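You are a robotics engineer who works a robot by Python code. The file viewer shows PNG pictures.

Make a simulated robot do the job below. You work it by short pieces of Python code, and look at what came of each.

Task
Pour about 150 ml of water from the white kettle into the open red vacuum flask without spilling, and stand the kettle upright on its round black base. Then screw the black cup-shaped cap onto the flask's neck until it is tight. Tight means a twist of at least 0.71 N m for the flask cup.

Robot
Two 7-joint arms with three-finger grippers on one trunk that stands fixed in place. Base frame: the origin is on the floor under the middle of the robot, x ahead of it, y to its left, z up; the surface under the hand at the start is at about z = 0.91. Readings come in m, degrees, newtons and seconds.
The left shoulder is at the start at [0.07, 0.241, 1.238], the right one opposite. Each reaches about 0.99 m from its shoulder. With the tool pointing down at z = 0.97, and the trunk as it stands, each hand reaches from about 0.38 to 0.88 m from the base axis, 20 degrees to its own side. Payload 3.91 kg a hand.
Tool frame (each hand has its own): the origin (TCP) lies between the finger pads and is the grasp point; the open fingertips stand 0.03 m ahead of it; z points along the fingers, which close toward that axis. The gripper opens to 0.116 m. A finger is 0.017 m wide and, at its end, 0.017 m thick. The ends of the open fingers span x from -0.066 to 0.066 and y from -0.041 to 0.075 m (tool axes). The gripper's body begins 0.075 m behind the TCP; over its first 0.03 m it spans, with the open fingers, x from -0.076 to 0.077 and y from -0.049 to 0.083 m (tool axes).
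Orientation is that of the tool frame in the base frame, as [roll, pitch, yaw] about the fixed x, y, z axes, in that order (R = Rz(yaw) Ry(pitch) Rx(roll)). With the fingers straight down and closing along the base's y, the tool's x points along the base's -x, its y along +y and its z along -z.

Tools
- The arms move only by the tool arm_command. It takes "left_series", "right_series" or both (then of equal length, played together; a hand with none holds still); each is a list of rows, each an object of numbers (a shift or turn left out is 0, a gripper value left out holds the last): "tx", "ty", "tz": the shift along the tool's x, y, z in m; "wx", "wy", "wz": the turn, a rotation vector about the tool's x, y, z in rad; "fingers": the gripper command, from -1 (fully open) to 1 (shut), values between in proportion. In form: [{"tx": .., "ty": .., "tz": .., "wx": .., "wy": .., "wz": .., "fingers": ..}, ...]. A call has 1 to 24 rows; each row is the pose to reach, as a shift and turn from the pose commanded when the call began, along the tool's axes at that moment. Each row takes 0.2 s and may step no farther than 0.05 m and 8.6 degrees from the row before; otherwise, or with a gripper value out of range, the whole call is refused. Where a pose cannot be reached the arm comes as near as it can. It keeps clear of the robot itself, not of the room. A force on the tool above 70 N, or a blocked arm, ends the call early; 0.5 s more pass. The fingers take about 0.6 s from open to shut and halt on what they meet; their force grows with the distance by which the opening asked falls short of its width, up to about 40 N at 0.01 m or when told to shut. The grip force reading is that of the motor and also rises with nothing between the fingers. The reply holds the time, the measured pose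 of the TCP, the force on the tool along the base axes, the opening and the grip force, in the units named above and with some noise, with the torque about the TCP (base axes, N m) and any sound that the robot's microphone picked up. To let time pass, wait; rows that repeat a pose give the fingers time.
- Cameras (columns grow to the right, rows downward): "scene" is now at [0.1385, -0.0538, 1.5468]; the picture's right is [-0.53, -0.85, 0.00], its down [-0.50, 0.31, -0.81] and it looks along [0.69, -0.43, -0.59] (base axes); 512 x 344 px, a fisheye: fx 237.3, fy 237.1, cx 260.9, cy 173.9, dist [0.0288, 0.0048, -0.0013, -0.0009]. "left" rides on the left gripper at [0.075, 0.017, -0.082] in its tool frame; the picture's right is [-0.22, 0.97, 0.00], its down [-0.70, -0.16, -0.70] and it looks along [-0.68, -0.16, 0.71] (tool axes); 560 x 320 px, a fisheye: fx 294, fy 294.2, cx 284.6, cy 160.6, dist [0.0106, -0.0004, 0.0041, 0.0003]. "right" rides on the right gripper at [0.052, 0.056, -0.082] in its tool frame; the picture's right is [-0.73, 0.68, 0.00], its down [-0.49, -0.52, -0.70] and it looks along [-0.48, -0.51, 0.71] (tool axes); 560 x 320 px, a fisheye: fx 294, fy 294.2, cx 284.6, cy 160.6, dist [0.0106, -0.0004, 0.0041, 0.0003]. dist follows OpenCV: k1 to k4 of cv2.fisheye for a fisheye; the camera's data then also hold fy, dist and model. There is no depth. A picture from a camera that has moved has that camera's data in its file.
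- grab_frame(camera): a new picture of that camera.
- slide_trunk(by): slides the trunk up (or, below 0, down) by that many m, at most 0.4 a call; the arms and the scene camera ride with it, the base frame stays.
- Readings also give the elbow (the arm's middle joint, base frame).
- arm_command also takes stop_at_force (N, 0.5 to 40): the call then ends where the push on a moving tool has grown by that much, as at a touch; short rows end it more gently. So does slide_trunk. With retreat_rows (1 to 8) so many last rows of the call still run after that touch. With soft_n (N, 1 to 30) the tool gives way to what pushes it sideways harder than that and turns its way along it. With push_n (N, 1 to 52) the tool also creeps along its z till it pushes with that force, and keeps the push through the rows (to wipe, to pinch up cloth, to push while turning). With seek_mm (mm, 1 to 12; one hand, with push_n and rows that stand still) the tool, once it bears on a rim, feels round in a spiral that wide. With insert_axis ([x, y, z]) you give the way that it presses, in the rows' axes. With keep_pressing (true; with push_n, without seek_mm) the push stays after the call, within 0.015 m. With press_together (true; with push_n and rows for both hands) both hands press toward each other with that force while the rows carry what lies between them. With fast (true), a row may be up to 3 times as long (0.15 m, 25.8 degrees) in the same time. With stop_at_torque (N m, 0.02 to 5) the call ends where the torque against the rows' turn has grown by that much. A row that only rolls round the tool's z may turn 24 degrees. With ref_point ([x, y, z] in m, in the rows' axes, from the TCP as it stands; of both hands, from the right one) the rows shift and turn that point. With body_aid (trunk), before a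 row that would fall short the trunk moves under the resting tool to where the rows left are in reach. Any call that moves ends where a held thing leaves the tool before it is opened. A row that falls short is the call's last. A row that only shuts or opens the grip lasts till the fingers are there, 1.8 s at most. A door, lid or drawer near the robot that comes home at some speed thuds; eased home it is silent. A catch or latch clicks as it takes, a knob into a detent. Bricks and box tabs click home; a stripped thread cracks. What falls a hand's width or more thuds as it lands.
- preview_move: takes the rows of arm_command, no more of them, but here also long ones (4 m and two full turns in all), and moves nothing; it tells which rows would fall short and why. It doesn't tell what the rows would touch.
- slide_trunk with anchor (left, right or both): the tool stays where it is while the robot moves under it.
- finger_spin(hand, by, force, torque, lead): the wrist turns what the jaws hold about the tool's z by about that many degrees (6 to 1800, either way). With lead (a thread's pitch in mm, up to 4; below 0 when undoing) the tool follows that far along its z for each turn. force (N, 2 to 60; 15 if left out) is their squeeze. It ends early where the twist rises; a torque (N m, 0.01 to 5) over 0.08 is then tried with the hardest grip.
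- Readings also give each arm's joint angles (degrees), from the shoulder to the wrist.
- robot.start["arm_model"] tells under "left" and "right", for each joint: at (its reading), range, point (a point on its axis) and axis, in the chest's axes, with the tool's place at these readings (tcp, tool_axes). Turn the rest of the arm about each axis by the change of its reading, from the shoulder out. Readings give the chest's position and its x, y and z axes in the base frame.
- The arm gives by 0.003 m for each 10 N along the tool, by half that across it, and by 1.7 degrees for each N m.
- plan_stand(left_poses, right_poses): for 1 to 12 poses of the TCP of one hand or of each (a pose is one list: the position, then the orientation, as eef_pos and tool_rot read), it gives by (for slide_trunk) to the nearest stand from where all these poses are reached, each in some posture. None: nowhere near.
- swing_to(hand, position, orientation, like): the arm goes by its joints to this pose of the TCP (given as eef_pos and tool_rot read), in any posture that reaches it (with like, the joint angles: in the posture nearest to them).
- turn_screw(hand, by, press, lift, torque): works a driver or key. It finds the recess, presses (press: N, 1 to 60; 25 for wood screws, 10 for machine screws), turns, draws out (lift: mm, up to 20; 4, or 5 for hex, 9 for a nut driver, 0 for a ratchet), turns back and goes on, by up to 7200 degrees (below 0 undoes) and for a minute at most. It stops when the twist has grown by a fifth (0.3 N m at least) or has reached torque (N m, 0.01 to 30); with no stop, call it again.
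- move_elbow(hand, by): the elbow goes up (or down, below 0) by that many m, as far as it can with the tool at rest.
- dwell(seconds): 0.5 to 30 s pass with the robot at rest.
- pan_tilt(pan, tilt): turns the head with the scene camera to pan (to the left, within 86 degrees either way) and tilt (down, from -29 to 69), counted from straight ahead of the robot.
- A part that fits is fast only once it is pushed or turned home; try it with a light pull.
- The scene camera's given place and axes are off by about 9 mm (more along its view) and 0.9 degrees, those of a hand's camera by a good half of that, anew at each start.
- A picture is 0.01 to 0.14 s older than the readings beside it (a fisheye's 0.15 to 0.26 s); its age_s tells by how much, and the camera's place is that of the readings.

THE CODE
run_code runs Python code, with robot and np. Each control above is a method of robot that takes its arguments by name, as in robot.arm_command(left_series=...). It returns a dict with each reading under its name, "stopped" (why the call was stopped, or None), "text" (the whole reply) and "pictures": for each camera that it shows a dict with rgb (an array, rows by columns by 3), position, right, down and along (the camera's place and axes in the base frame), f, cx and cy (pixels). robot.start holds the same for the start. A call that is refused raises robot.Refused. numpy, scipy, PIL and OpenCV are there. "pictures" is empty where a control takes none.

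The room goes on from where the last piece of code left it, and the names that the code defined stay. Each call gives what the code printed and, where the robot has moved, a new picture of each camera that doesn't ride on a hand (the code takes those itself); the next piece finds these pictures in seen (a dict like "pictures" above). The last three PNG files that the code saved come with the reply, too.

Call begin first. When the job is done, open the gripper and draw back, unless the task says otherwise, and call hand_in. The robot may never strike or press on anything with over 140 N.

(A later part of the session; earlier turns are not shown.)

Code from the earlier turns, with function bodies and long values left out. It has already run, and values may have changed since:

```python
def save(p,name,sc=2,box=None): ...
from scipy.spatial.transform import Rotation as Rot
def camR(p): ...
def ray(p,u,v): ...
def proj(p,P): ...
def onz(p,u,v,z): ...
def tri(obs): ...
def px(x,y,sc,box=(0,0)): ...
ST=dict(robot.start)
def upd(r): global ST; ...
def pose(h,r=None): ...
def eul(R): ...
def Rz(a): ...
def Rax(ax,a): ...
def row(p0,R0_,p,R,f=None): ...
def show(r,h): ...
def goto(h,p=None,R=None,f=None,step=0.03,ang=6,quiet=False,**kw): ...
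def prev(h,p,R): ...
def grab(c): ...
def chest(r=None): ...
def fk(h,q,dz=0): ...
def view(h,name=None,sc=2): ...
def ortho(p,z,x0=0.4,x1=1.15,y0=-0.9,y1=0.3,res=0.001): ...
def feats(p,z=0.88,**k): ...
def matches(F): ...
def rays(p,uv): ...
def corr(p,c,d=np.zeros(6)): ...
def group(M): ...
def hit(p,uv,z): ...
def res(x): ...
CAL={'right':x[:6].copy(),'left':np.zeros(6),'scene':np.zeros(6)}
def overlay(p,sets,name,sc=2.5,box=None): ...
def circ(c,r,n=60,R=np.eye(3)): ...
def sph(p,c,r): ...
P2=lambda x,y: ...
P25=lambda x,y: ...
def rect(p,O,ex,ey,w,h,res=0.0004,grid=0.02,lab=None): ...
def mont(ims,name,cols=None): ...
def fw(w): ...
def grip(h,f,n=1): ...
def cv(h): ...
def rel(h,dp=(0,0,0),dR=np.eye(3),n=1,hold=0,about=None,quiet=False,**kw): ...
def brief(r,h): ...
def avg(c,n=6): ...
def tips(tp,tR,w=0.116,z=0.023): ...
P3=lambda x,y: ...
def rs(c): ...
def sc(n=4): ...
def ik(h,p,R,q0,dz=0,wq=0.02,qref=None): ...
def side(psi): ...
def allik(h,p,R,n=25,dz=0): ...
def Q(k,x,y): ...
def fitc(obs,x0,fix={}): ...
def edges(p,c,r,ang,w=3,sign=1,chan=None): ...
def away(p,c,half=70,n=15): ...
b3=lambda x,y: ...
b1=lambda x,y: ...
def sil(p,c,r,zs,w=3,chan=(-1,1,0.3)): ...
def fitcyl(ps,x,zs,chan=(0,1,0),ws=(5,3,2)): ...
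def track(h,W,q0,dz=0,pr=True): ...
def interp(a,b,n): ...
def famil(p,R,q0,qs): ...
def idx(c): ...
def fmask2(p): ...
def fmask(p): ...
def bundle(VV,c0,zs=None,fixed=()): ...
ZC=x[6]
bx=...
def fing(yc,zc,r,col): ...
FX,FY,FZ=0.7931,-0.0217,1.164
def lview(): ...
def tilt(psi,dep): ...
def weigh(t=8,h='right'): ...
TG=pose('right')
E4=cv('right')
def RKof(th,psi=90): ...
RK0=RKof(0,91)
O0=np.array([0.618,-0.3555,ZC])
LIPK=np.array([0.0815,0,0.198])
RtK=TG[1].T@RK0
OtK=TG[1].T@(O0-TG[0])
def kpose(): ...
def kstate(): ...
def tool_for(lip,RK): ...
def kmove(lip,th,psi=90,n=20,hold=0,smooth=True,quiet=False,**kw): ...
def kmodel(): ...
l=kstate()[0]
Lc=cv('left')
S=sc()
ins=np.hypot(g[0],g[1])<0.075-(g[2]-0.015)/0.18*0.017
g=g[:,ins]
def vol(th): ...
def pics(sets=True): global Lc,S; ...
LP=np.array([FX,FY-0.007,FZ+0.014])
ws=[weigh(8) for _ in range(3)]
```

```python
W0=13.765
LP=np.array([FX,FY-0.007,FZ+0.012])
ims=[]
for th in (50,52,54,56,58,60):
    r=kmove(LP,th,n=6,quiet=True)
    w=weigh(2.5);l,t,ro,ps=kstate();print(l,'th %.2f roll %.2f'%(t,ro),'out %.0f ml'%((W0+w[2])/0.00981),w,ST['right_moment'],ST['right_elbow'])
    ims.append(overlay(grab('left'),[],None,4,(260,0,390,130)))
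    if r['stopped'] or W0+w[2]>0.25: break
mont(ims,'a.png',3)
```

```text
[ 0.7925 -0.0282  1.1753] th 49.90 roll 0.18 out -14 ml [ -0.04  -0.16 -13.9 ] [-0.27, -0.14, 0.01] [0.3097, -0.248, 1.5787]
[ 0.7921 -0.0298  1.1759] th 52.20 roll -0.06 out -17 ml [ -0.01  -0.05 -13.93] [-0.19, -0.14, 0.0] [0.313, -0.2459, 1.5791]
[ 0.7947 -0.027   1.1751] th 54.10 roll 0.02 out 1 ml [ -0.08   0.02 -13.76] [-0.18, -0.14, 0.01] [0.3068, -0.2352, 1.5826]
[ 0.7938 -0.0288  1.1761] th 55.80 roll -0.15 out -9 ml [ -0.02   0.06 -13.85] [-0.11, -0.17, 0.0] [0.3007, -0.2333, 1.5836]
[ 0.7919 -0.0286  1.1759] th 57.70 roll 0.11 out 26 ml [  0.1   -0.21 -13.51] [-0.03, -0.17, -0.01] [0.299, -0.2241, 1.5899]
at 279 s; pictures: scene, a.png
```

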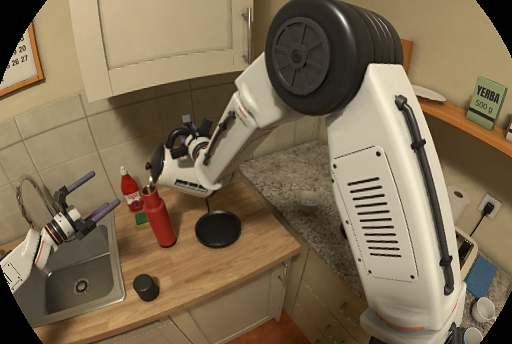

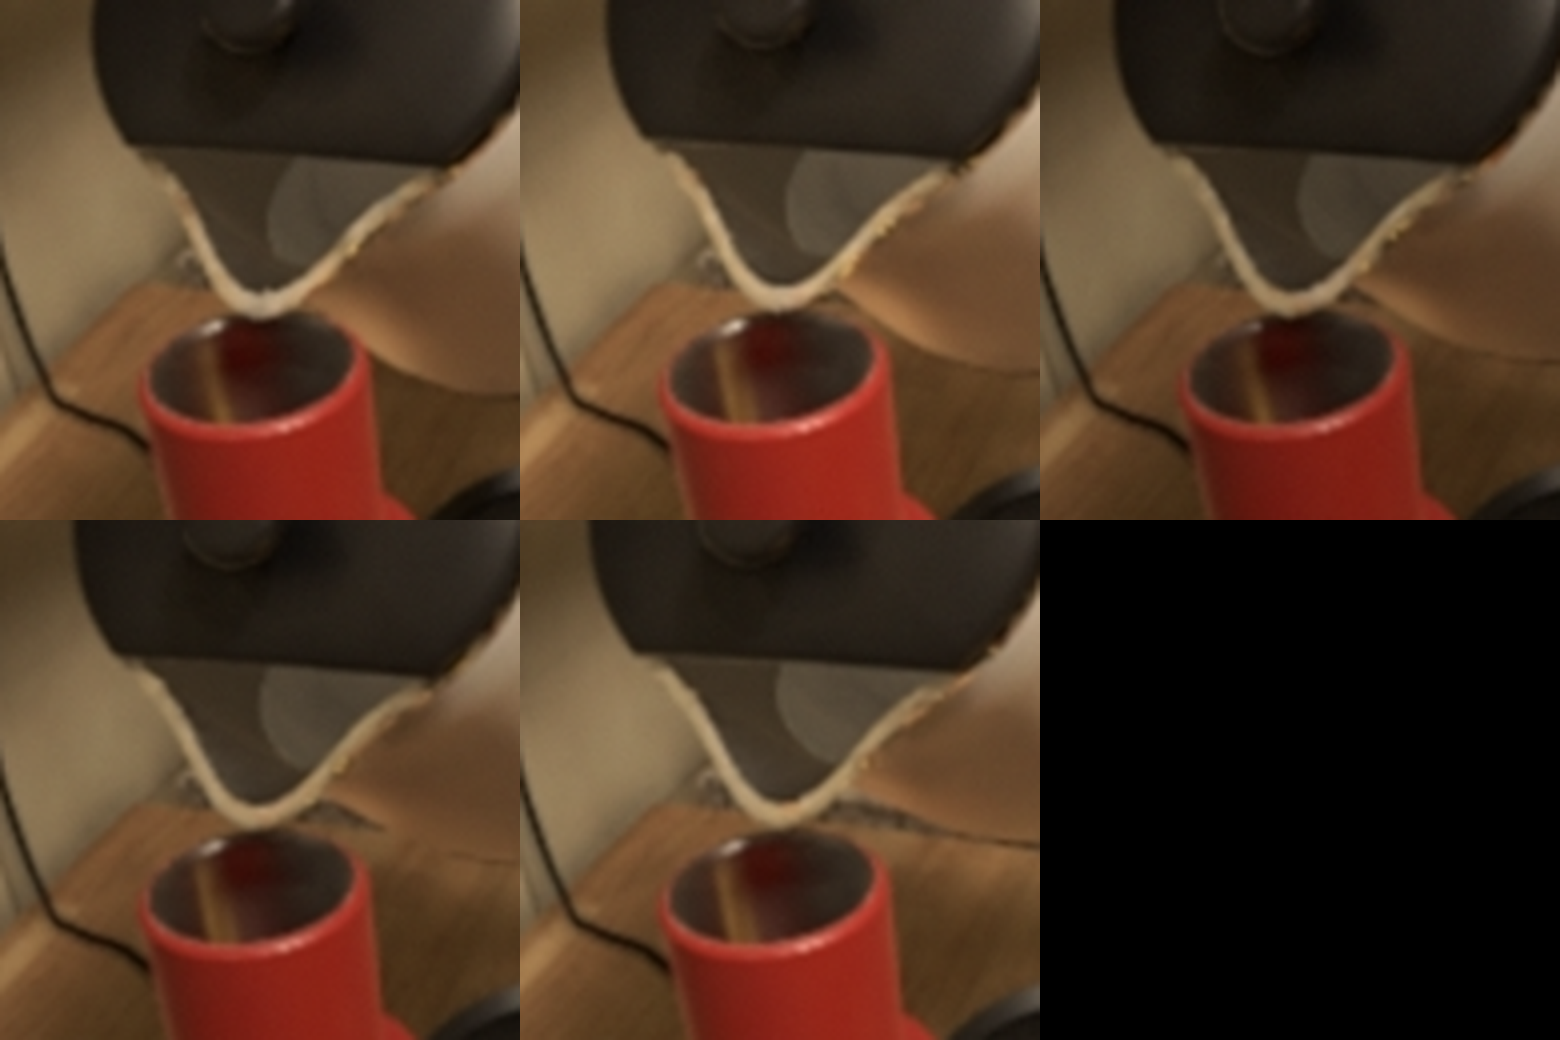

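```python
def out(t):
    w=weigh(t);l,th,ro,ps=kstate();v=(W0+w[2])/0.00981;print(l,'th %.2f roll %.2f'%(th,ro),'out %.0f ml (%gs)'%(v,t),w,ST['right_moment'],[x for x in ST['text'].split('\n') if 'ound' in x]);return v
v=out(8)
ims=[]
if v<15:
  for th in (59.2,60.6,62,63.2,64.4,65.6):
    r=kmove(LP,th,n=5,quiet=True)
    v=out(4)
    ims.append(overlay(grab('left'),[],None,4,(260,0,390,130)))
    if r['stopped'] or v>22: break
  mont(ims,'a.png',3)
```

```text
[ 0.7919 -0.0286  1.1759] th 57.70 roll 0.11 out 1 ml (8s) [  0.02  -0.07 -13.76] [-0.1, -0.14, -0.03] []
[ 0.7935 -0.031   1.1757] th 59.90 roll -0.07 out 10 ml (4s) [ -0.01  -0.12 -13.67] [-0.03, -0.17, 0.01] []
[ 0.7933 -0.0272  1.1757] th 60.30 roll 0.11 out 2 ml (4s) [ -0.01   0.01 -13.75] [0.0, -0.2, -0.01] []
[ 0.7935 -0.0273  1.1769] th 61.80 roll 0.11 out -5 ml (4s) [ -0.12   0.03 -13.81] [0.02, -0.17, -0.01] []
[ 0.7949 -0.0303  1.1746] th 63.50 roll 0.11 out -13 ml (4s) [ -0.05  -0.08 -13.89] [0.11, -0.15, 0.01] []
[ 0.79   -0.0295  1.1754] th 64.60 roll -0.26 out 3 ml (4s) [ -0.03   0.1  -13.74] [0.13, -0.16, 0.02] []
[ 0.7952 -0.0271  1.1786] th 65.20 roll 0.01 out 14 ml (4s) [ -0.04  -0.03 -13.63] [0.15, -0.17, 0.01] []
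at 319 s; pictures: scene, a.png
```

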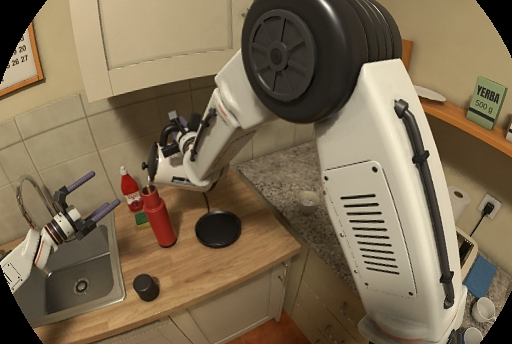

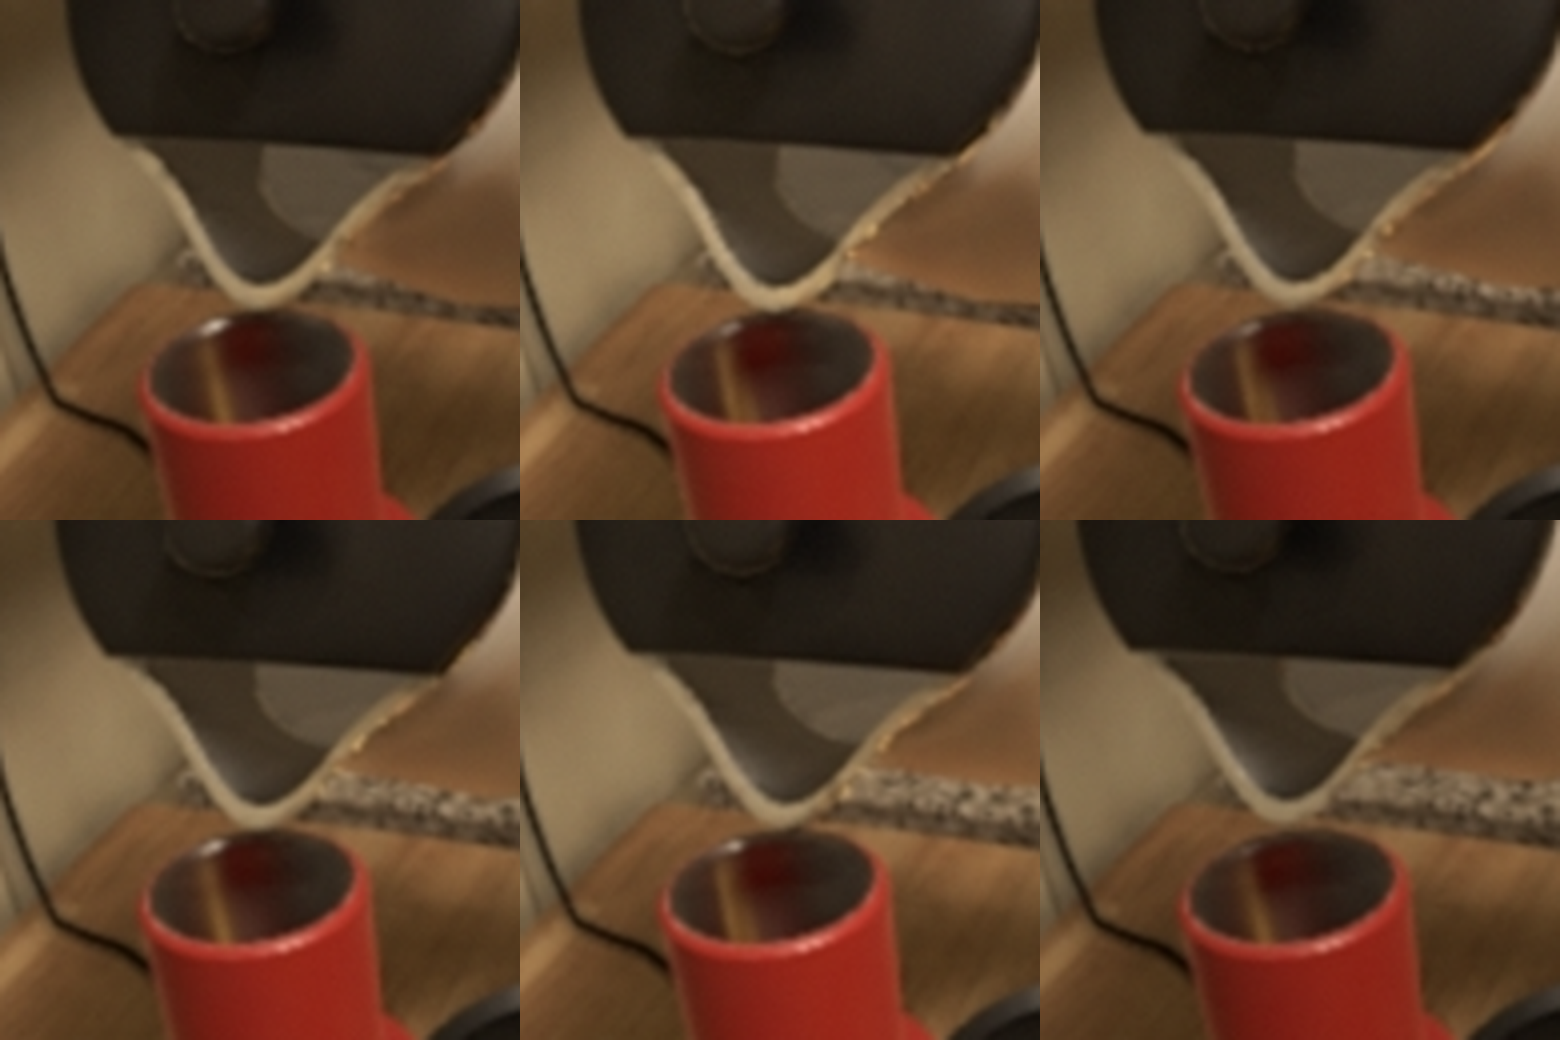

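```python
show(ST,'right')
track('right',[tool_for(LP,RKof(t)) for t in (70,75,80,85,90)],ST['right_joint angles'])
p0,R0_=pose('right');print(robot.preview_move(right_series=[row(p0,R0_,*tool_for(LP,RKof(t))) for t in (70,75,80,85,90)])['text'])
E5=grab('right');mont([overlay(p,[],None,1.4) for p in (E4,E5)],'b.png')
pics()
O,RK=kpose()
overlay(Lc,[circ([0,0,0.015],0.074,60)@RK.T+O,circ([0,0,0.17],0.059,60)@RK.T+O],'c.png',7,(260,0,400,130));
```

```text
right t 319.1 pos [0.806, -0.1706, 1.3294] rot [90.3, -21.4, 89.5] F [0.2, 0.4, -13.2] M [0.15, -0.17, 0.01] w 0.0354 40.1 q [149.6, -6.8, 5.0, 106.0, -3.4, 55.0, 92.5] elb [0.2838, -0.1913, 1.5943]  
[ 0.805 -0.159  1.338] [150.  -9.   4. 105.  -2.  53.  90.] elb [ 0.28 -0.18  1.6 ] err 0.0
[ 0.805 -0.144  1.349] [151. -12.   4. 104.   0.  50.  87.] elb [ 0.28 -0.16  1.6 ] err 0.0
[ 0.805 -0.129  1.358] [152. -16.   4. 103.   3.  48.  85.] elb [ 0.27 -0.14  1.6 ] err 0.0
[ 0.805 -0.113  1.366] [153. -19.   3. 102.   6.  46.  82.] elb [ 0.26 -0.11  1.59] err 0.0
[ 0.805 -0.096  1.373] [154. -23.   2. 101.   9.  43.  79.] elb [ 0.25 -0.09  1.59] err 0.0
every row is in reach
at 319 s; pictures: scene, b.png, a.png, c.png
```

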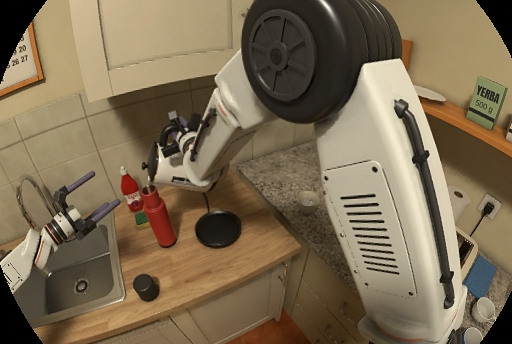

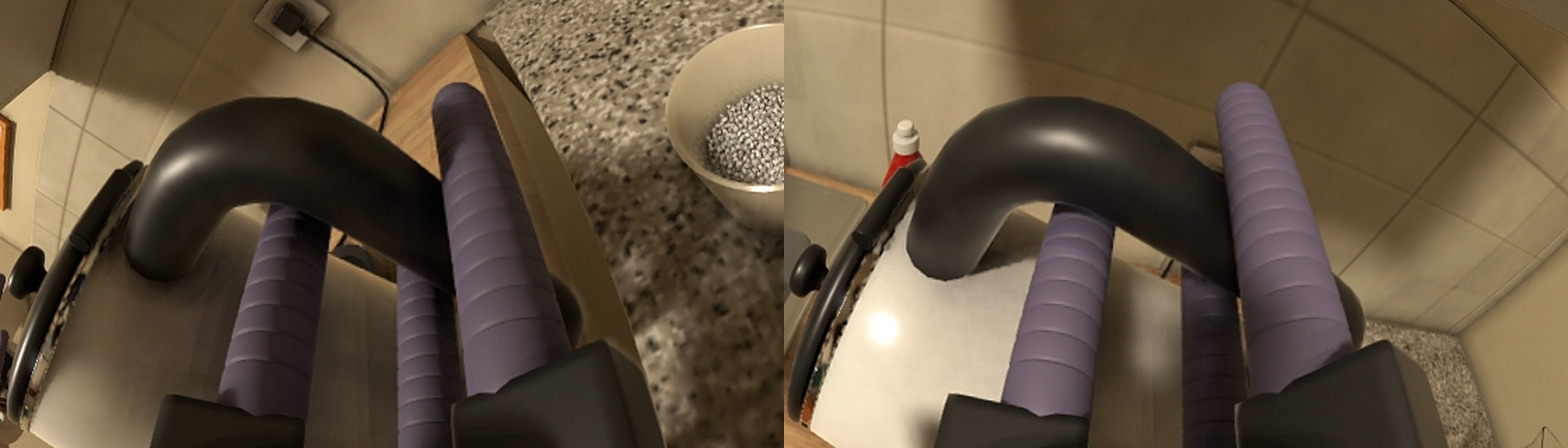

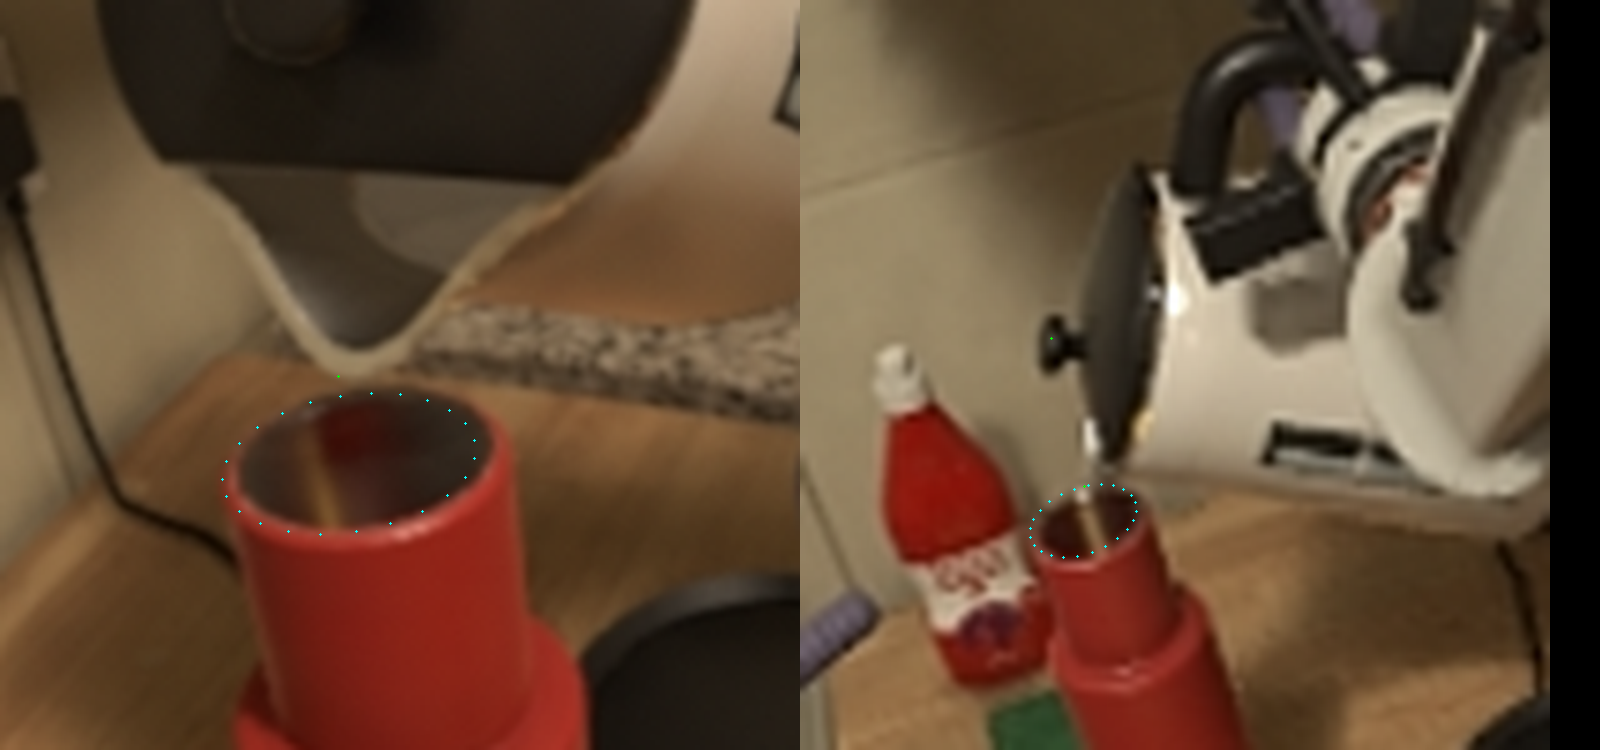

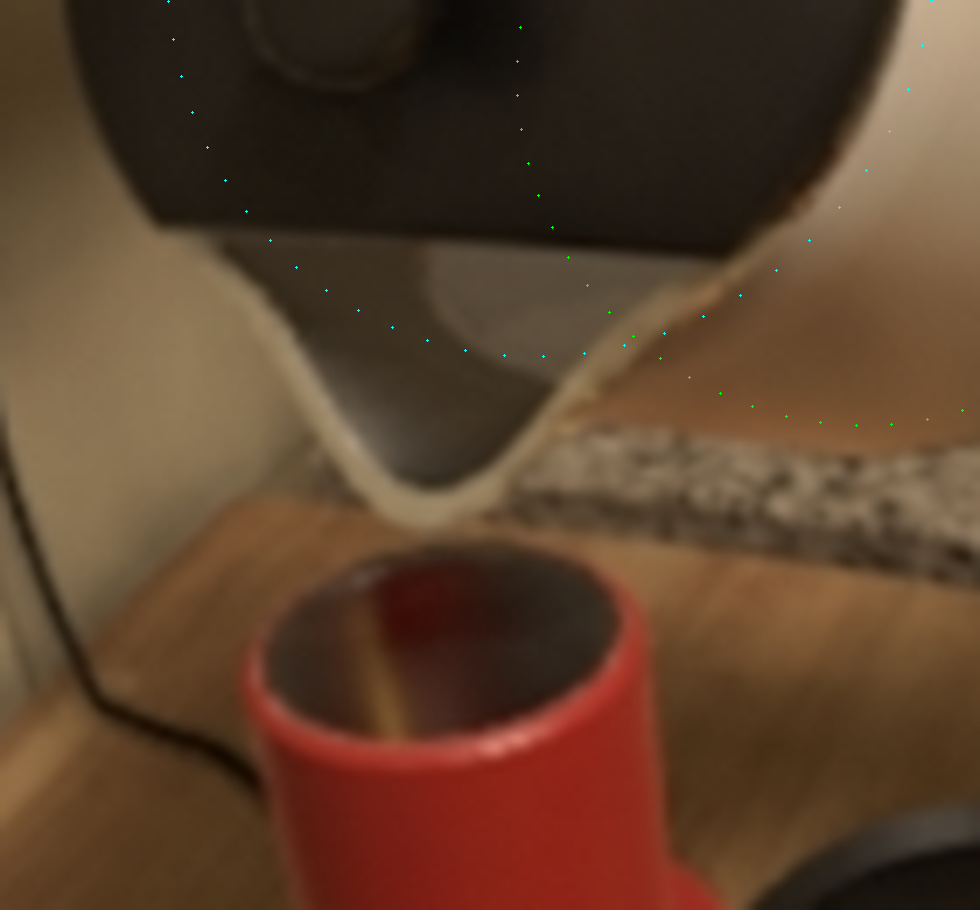

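```python
def level(p,uvs):
    O,RK=kpose();o=RK.T@(p['position']-O);res=[]
    for uv in uvs:
        d=RK.T@ray(p,*uv);t=np.arange(0.2,0.55,0.0005);P=o+t[:,None]*d;inside=(np.hypot(P[:,0],P[:,1])<0.075-(P[:,2]-0.015)/0.18*0.017)&(P[:,2]>0.015)&(P[:,2]<0.196)
        if inside.any(): k=np.where(inside)[0][-1];res.append(np.r_[P[k],(O+RK@P[k])[2]-kstate()[0][2]])
    return np.array(res)
lv=level(Lc,[px(x_,y_,7,(260,0)) for x_,y_ in [(428,250),(428,295),(450,335),(500,368),(550,385)]]);print(lv)
dz=np.median(lv[:,3]);t=np.radians(65.2)
print('vol',((-(g[0]-0.0815)*np.sin(t)+(g[2]-0.198)*np.cos(t))<dz).sum()*8e-3)
kmove(LP+[0,0,0.006],61,n=10)
r=upd(robot.move_elbow(hand='right',by=-0.10));show(r,'right');print(kstate())
kmove(LP+[0,-0.002,0.0],65,n=12);out(8)
pics()
```

```text
[[ 0.044  -0.0507  0.0982 -0.0079]
 [ 0.052  -0.0392  0.1194 -0.0062]
 [ 0.058  -0.026   0.1364 -0.0045]]
vol 443.40000000000003
lip [ 0.7919 -0.0289  1.1811] th 61.40 roll 0.20 psi 90.1 | right t 321.4 [0.8046, -0.182, 1.322] [90.5, -25.2, 90.0] F [0.1, -0.9, -13.1] M [0.06, -0.14, -0.02] w 0.0354 39.9 
right t 323.9 pos [0.8056, -0.1844, 1.3204] rot [90.2, -25.5, 90.5] F [0.3, -0.1, -13.6] M [0.0, -0.16, 0.02] w 0.0354 39.1 q [132.5, 34.9, 40.3, 106.7, -9.6, 63.5, 42.9] elb [0.32, -0.4352, 1.4913]  
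(array([ 0.7926, -0.0306,  1.1803]), np.float64(61.100107023654495), np.float64(-0.07398638246883155), np.float64(90.42528661822988))
lip [ 0.7918 -0.0295  1.1781] th 64.70 roll 0.29 psi 89.9 | right t 326.5 [0.8043, -0.1743, 1.3275] [90.6, -21.9, 89.8] F [0.3, 0.7, -13.0] M [0.11, -0.18, -0.02] w 0.0354 39.9 
[ 0.7914 -0.0287  1.1775] th 64.80 roll 0.29 out 4 ml (8s) [  0.03  -0.03 -13.73] [0.1, -0.15, 0.0] []
at 335 s; pictures: scene, a.png
```

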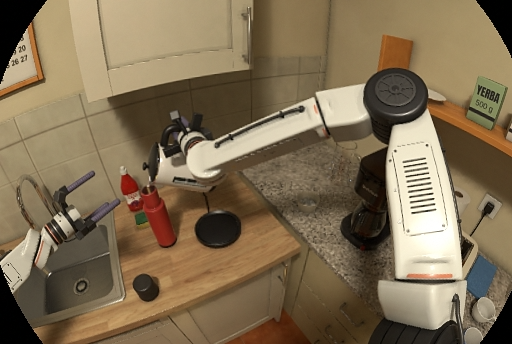

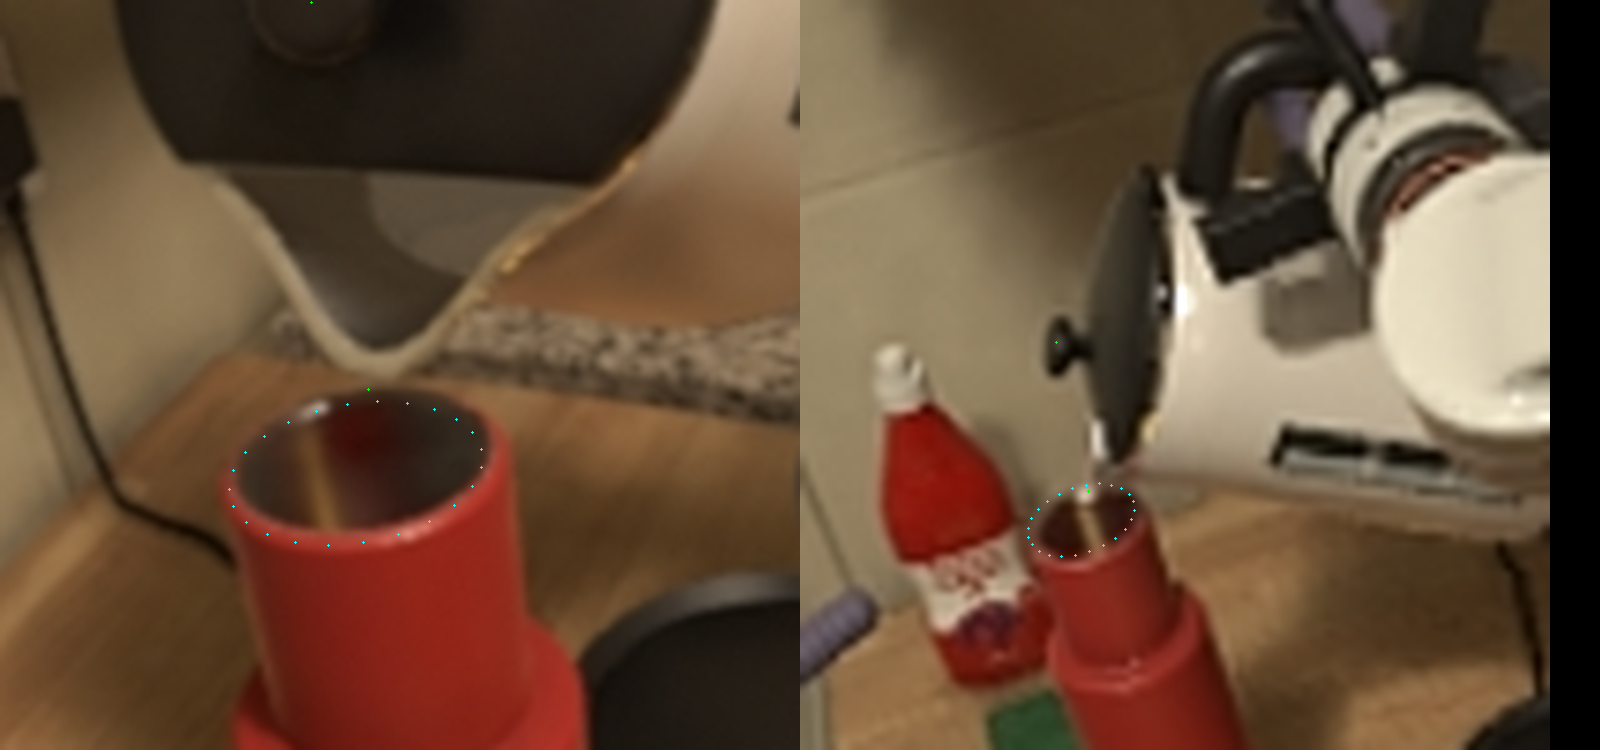

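```python
LP=np.array([FX,FY-0.008,FZ+0.011])
def dtilt(d,n=4,gain=0.5):
    l,t,ro,ps=kstate();return kmove(l+(LP-l)*gain,t+d,n=n,quiet=True)
ims=[]
for k in range(6):
    r=dtilt(1.0)
    ims.append(overlay(grab('left'),[],None,4,(260,0,390,130)))
    v=out(4)
    if r['stopped'] or v>22: break
mont(ims,'a.png',3)
```

```text
[ 0.7923 -0.0317  1.1758] th 65.90 roll -0.17 out 3 ml (4s) [ -0.06   0.05 -13.74] [0.14, -0.19, 0.04] []
[ 0.7935 -0.0298  1.1757] th 67.00 roll -0.08 out 5 ml (4s) [ -0.08   0.02 -13.72] [0.18, -0.2, 0.04] []
[ 0.7942 -0.0283  1.1766] th 67.80 roll 0.20 out 8 ml (4s) [  0.01   0.03 -13.69] [0.21, -0.14, 0.03] []
[ 0.793  -0.0284  1.174 ] th 68.90 roll -0.27 out 4 ml (4s) [ -0.04  -0.01 -13.73] [0.27, -0.13, -0.01] []
[ 0.7937 -0.0306  1.1732] th 70.00 roll 0.11 out 3 ml (4s) [ -0.04   0.07 -13.74] [0.23, -0.16, -0.03] []
[ 0.792  -0.0298  1.1772] th 70.70 roll 0.11 out -10 ml (4s) [ -0.08   0.03 -13.86] [0.27, -0.15, 0.04] []
at 366 s; pictures: scene, a.png
```

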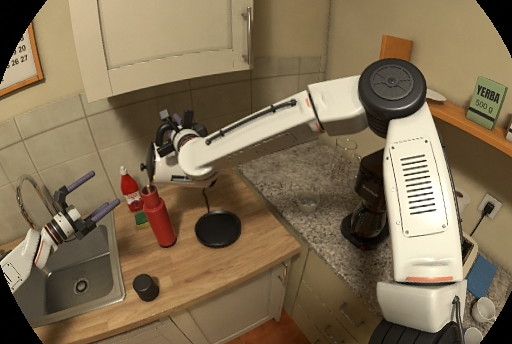

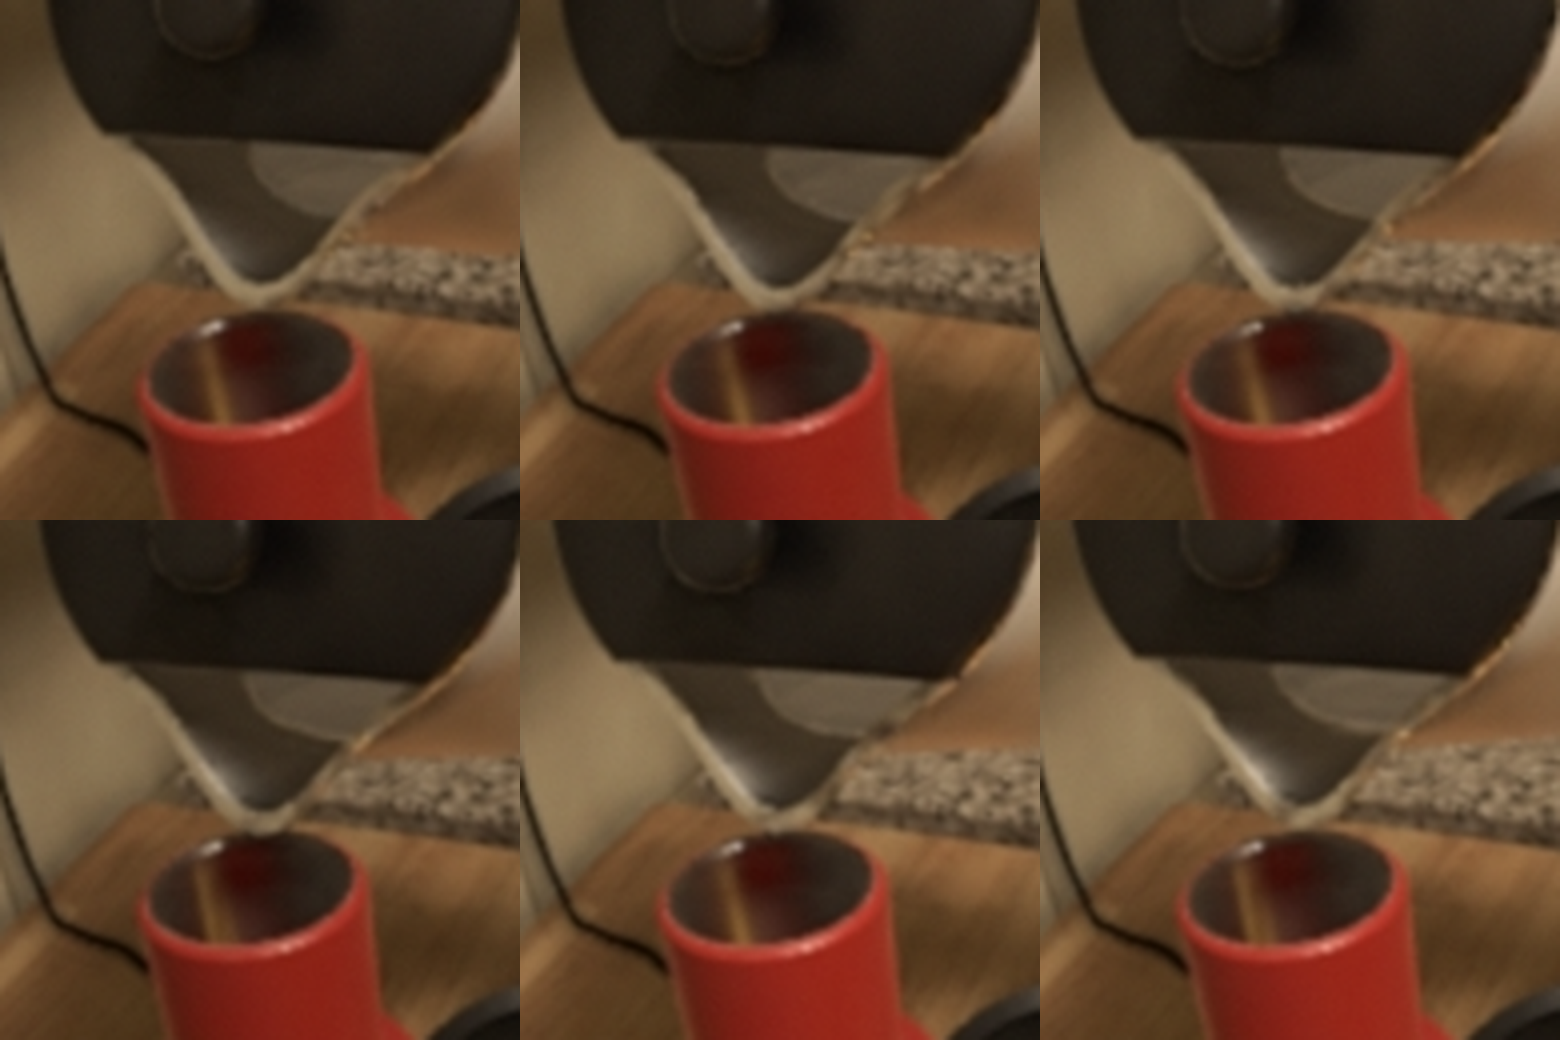

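```python
W0=13.755
LP=np.array([FX,FY-0.007,FZ+0.011])
ims=[]
for k in range(6):
    r=dtilt(0.8,n=3)
    v=out(4)
    ims.append(overlay(grab('left'),[],None,4,(260,0,390,130)))
    if r['stopped'] or v>17: break
mont(ims,'a.png',3)
```

```text
[ 0.7932 -0.0286  1.1749] th 71.90 roll 0.11 out -12 ml (4s) [  0.16   0.   -13.87] [0.27, -0.19, 0.01] []
[ 0.7935 -0.0301  1.1747] th 72.60 roll -0.38 out 9 ml (4s) [  0.01  -0.07 -13.67] [0.36, -0.15, -0.01] []
[ 0.7931 -0.0294  1.1736] th 73.50 roll 0.01 out 25 ml (4s) [ -0.07  -0.05 -13.51] [0.34, -0.21, 0.01] []
at 381 s; pictures: scene, a.png
```

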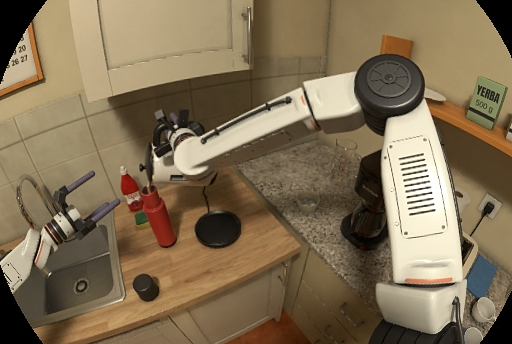

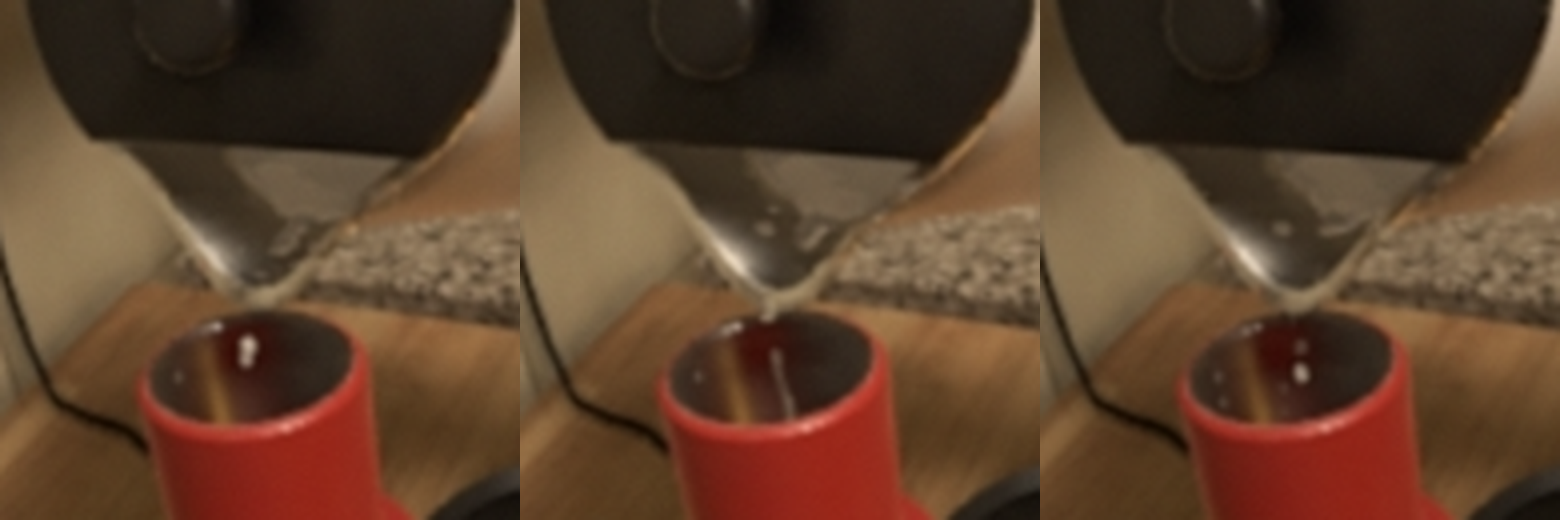

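```python
ims=[]
for k in range(6):
    r=dtilt(0.8,n=3)
    ims.append(overlay(grab('left'),[],None,4,(260,20,390,150)))
    v=out(2.5)
    if r['stopped'] or v>90: break
thp=kstate()[1]
dtilt(-4,n=6,gain=0);robot.dwell(seconds=2)
v=out(15)
mont(ims,'a.png',3);save(grab('left'),'b.png',2.5)
```

```text
[ 0.7928 -0.0275  1.1769] th 73.90 roll -0.09 out 66 ml (2.5s) [  0.05  -0.04 -13.11] [0.34, -0.15, 0.01] []
[ 0.7928 -0.0288  1.175 ] th 74.70 roll 0.40 out 72 ml (2.5s) [ -0.04   0.18 -13.05] [0.36, -0.15, 0.01] []
[ 0.7915 -0.0289  1.1743] th 75.80 roll 0.11 out 92 ml (2.5s) [ -0.12  -0.03 -12.85] [0.4, -0.14, -0.01] []
[ 0.7951 -0.0278  1.1751] th 71.90 roll -0.18 out 106 ml (15s) [ -0.04   0.04 -12.72] [0.3, -0.16, 0.01] []
at 413 s; pictures: scene, a.png, b.png
```

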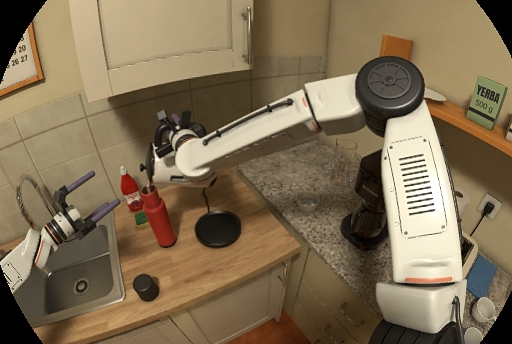

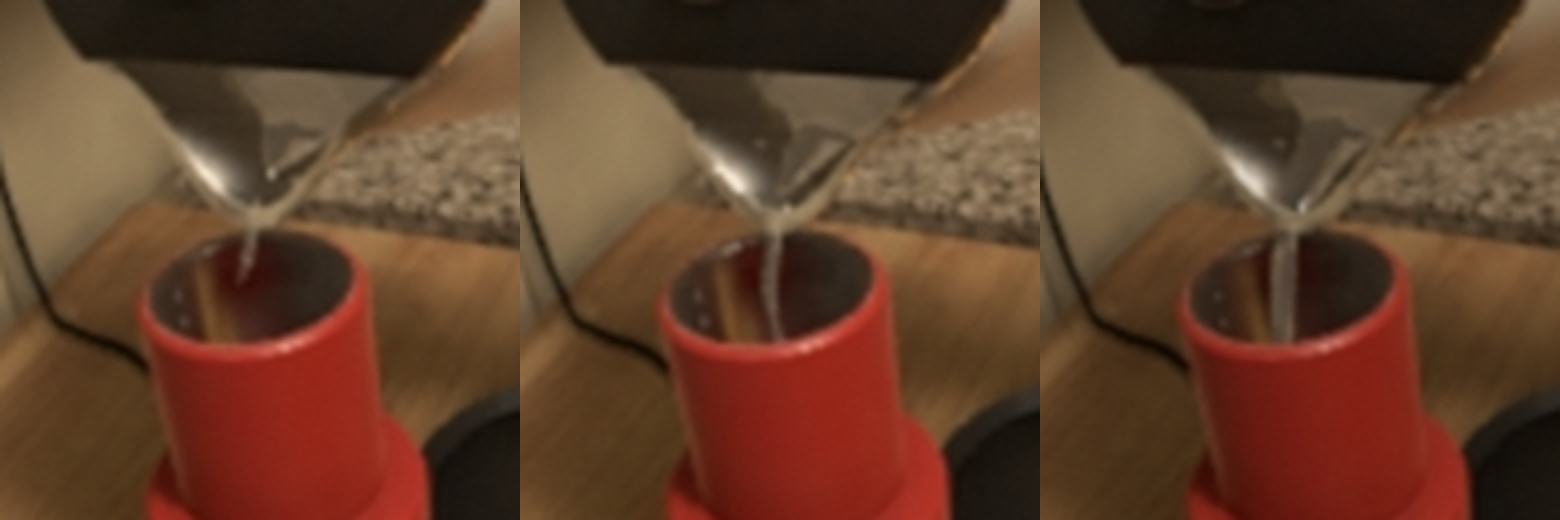

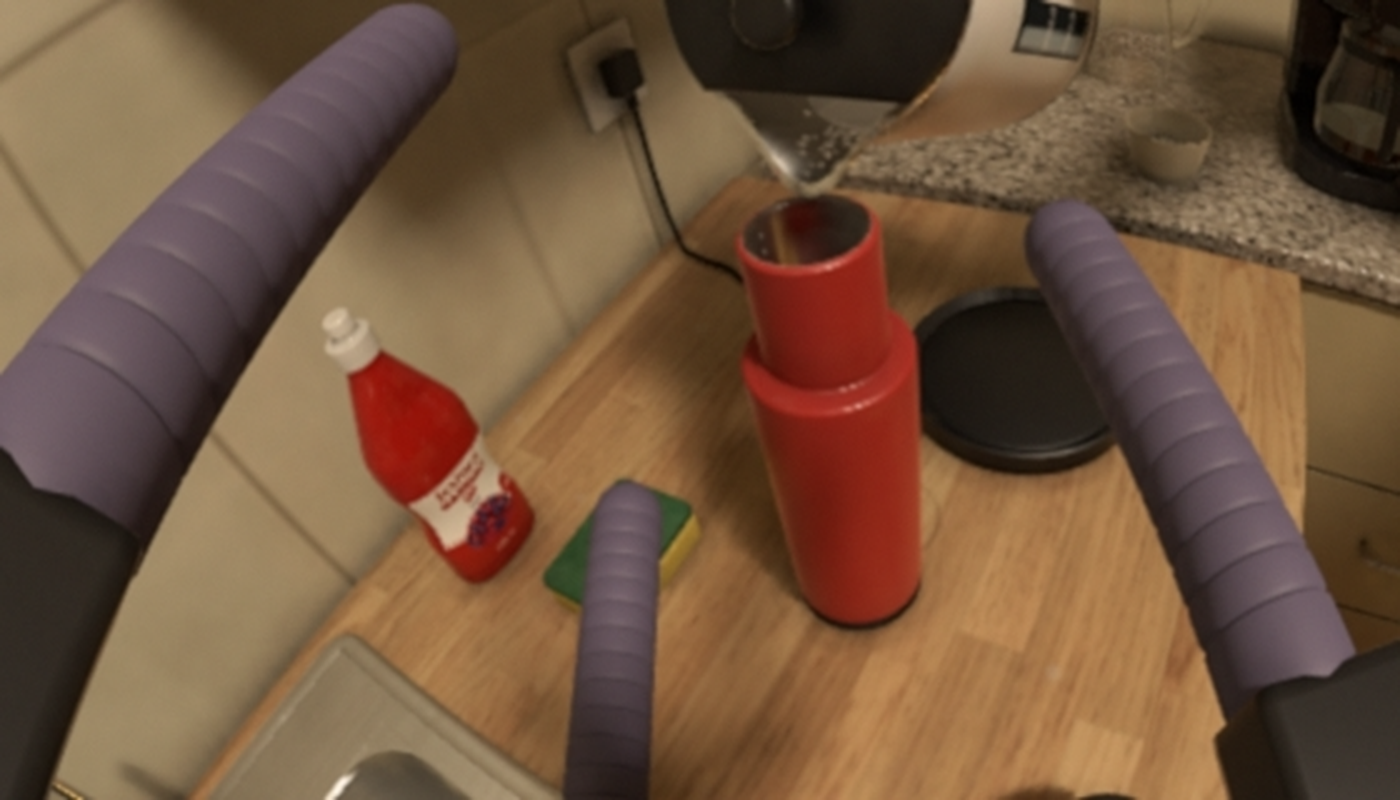

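```python
ims=[]
for th in (75.0,76.3,77.2):
    l,t,ro,ps=kstate();r=dtilt(th-t,n=8 if th<76 else 4)
    ims.append(overlay(grab('left'),[],None,4,(260,20,390,150)))
    v=out(3)
dtilt(-4,n=6,gain=0);robot.dwell(seconds=2)
v=out(20)
mont(ims,'a.png',3)
```

```text
[ 0.7936 -0.0304  1.1744] th 75.00 roll -0.09 out 112 ml (3s) [ -0.04   0.15 -12.66] [0.39, -0.17, 0.0] []
[ 0.792  -0.0277  1.1761] th 75.90 roll 0.01 out 107 ml (3s) [  0.01   0.   -12.71] [0.39, -0.17, 0.03] []
[ 0.7933 -0.0293  1.1738] th 77.60 roll -0.09 out 150 ml (3s) [  0.09  -0.01 -12.28] [0.43, -0.12, 0.02] []
[ 0.7914 -0.0298  1.1737] th 73.80 roll 0.11 out 154 ml (20s) [  0.06   0.   -12.24] [0.34, -0.16, 0.02] []
at 450 s; pictures: scene, a.png
```

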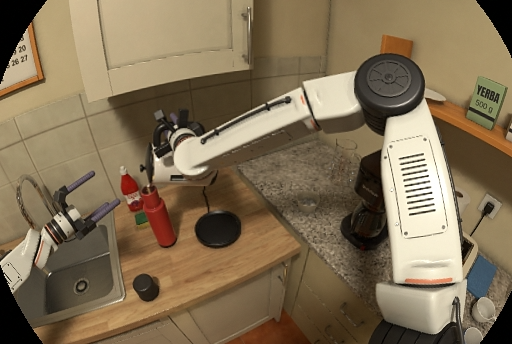

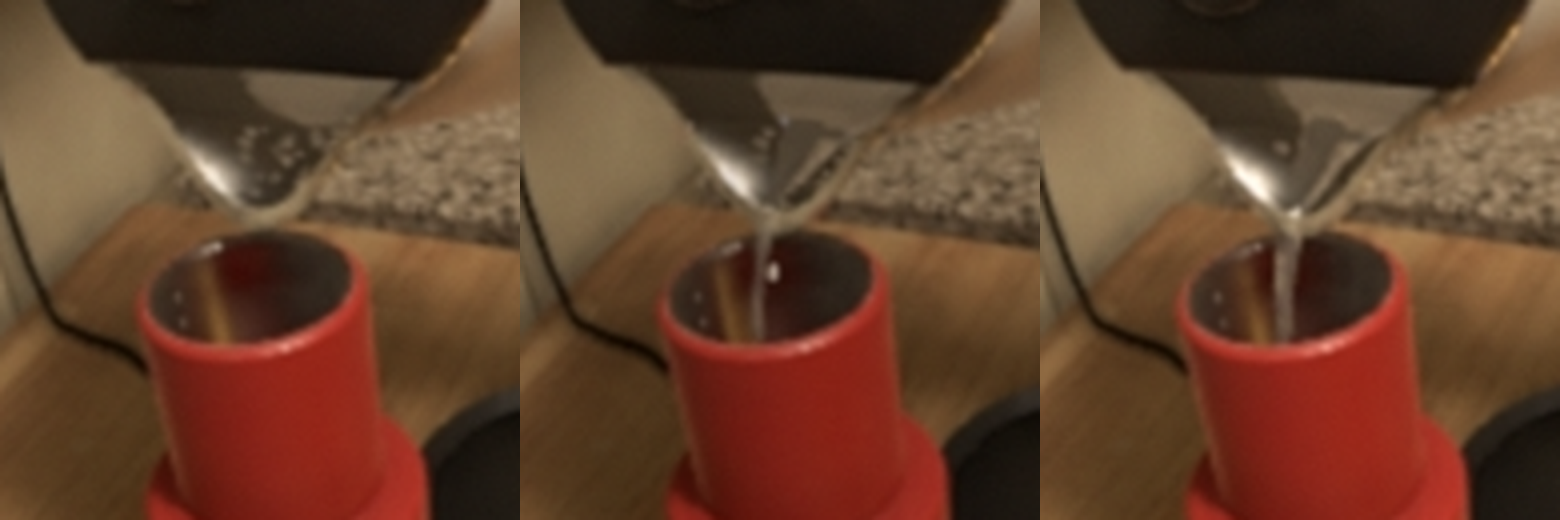

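```python
kmove([FX,FY-0.008,FZ+0.016],55,n=20)
kmove([FX,FY-0.014,FZ+0.028],35,n=18)
kmove([FX-0.01,-0.085,1.205],10,n=20)
BX,BY=0.7488,-0.2207
kmove([BX,BY+LIPK[0],0.955+LIPK[2]],0,n=20);show(ST,'right')
v=out(10)
O,RK=kpose();print(O)
Lc=corr(avg('left',3),CAL['left']);S=sc()
overlay(Lc,kmodel()+[circ(bx[:3],bx[3])],'a.png',4,(260,0,560,240));overlay(S,kmodel()+[circ(bx[:3],bx[3])],'s.png',6,(120,120,290,260));
```

```text
lip [ 0.7952 -0.0296  1.1803] th 54.60 roll -0.07 psi 90.0 | right t 454.4 [0.8072, -0.1983, 1.3021] [90.2, -32.0, 90.1] F [-0.4, 0.1, -11.8] M [-0.14, -0.16, 0.01] w 0.0354 39.7 
lip [ 0.7942 -0.0366  1.1919] th 35.10 roll -0.10 psi 90.0 | right t 458.7 [0.8063, -0.2363, 1.2504] [90.1, -51.5, 90.2] F [0.6, 0.4, -12.3] M [-0.6, -0.15, 0.01] w 0.0354 39.7 
lip [ 0.7816 -0.084   1.2038] th 10.40 roll 0.11 psi 90.3 | right t 463.7 [0.7946, -0.2898, 1.1735] [90.6, -76.2, 90.0] F [0.2, 0.7, -11.8] M [-1.07, -0.17, 0.0] w 0.0354 39.3 
lip [ 0.7484 -0.1386  1.1538] th -0.50 roll 0.15 psi 90.1 | right t 467.9 [0.7606, -0.335, 1.0851] [92.5, -87.1, 87.9] F [0.1, -0.6, -12.1] M [-1.22, -0.18, 0.0] w 0.0354 39.9 
right t 467.9 pos [0.7606, -0.335, 1.0851] rot [92.5, -87.1, 87.9] F [0.1, -0.6, -12.1] M [-1.22, -0.18, 0.0] w 0.0354 39.9 q [96.7, 60.1, 51.9, 105.5, -50.4, 62.9, 111.2] elb [0.2783, -0.5512, 1.301]  
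  >> right joints allow a turn about the tool's z of: [70.0, -340.0]
[ 0.749  -0.1383  1.1536] th -0.40 roll 0.15 out 152 ml (10s) [ -0.03  -0.03 -12.26] [-1.19, -0.13, -0.01] []
[ 0.7485 -0.2185  0.955 ]
at 478 s; pictures: scene, a.png, s.png
```

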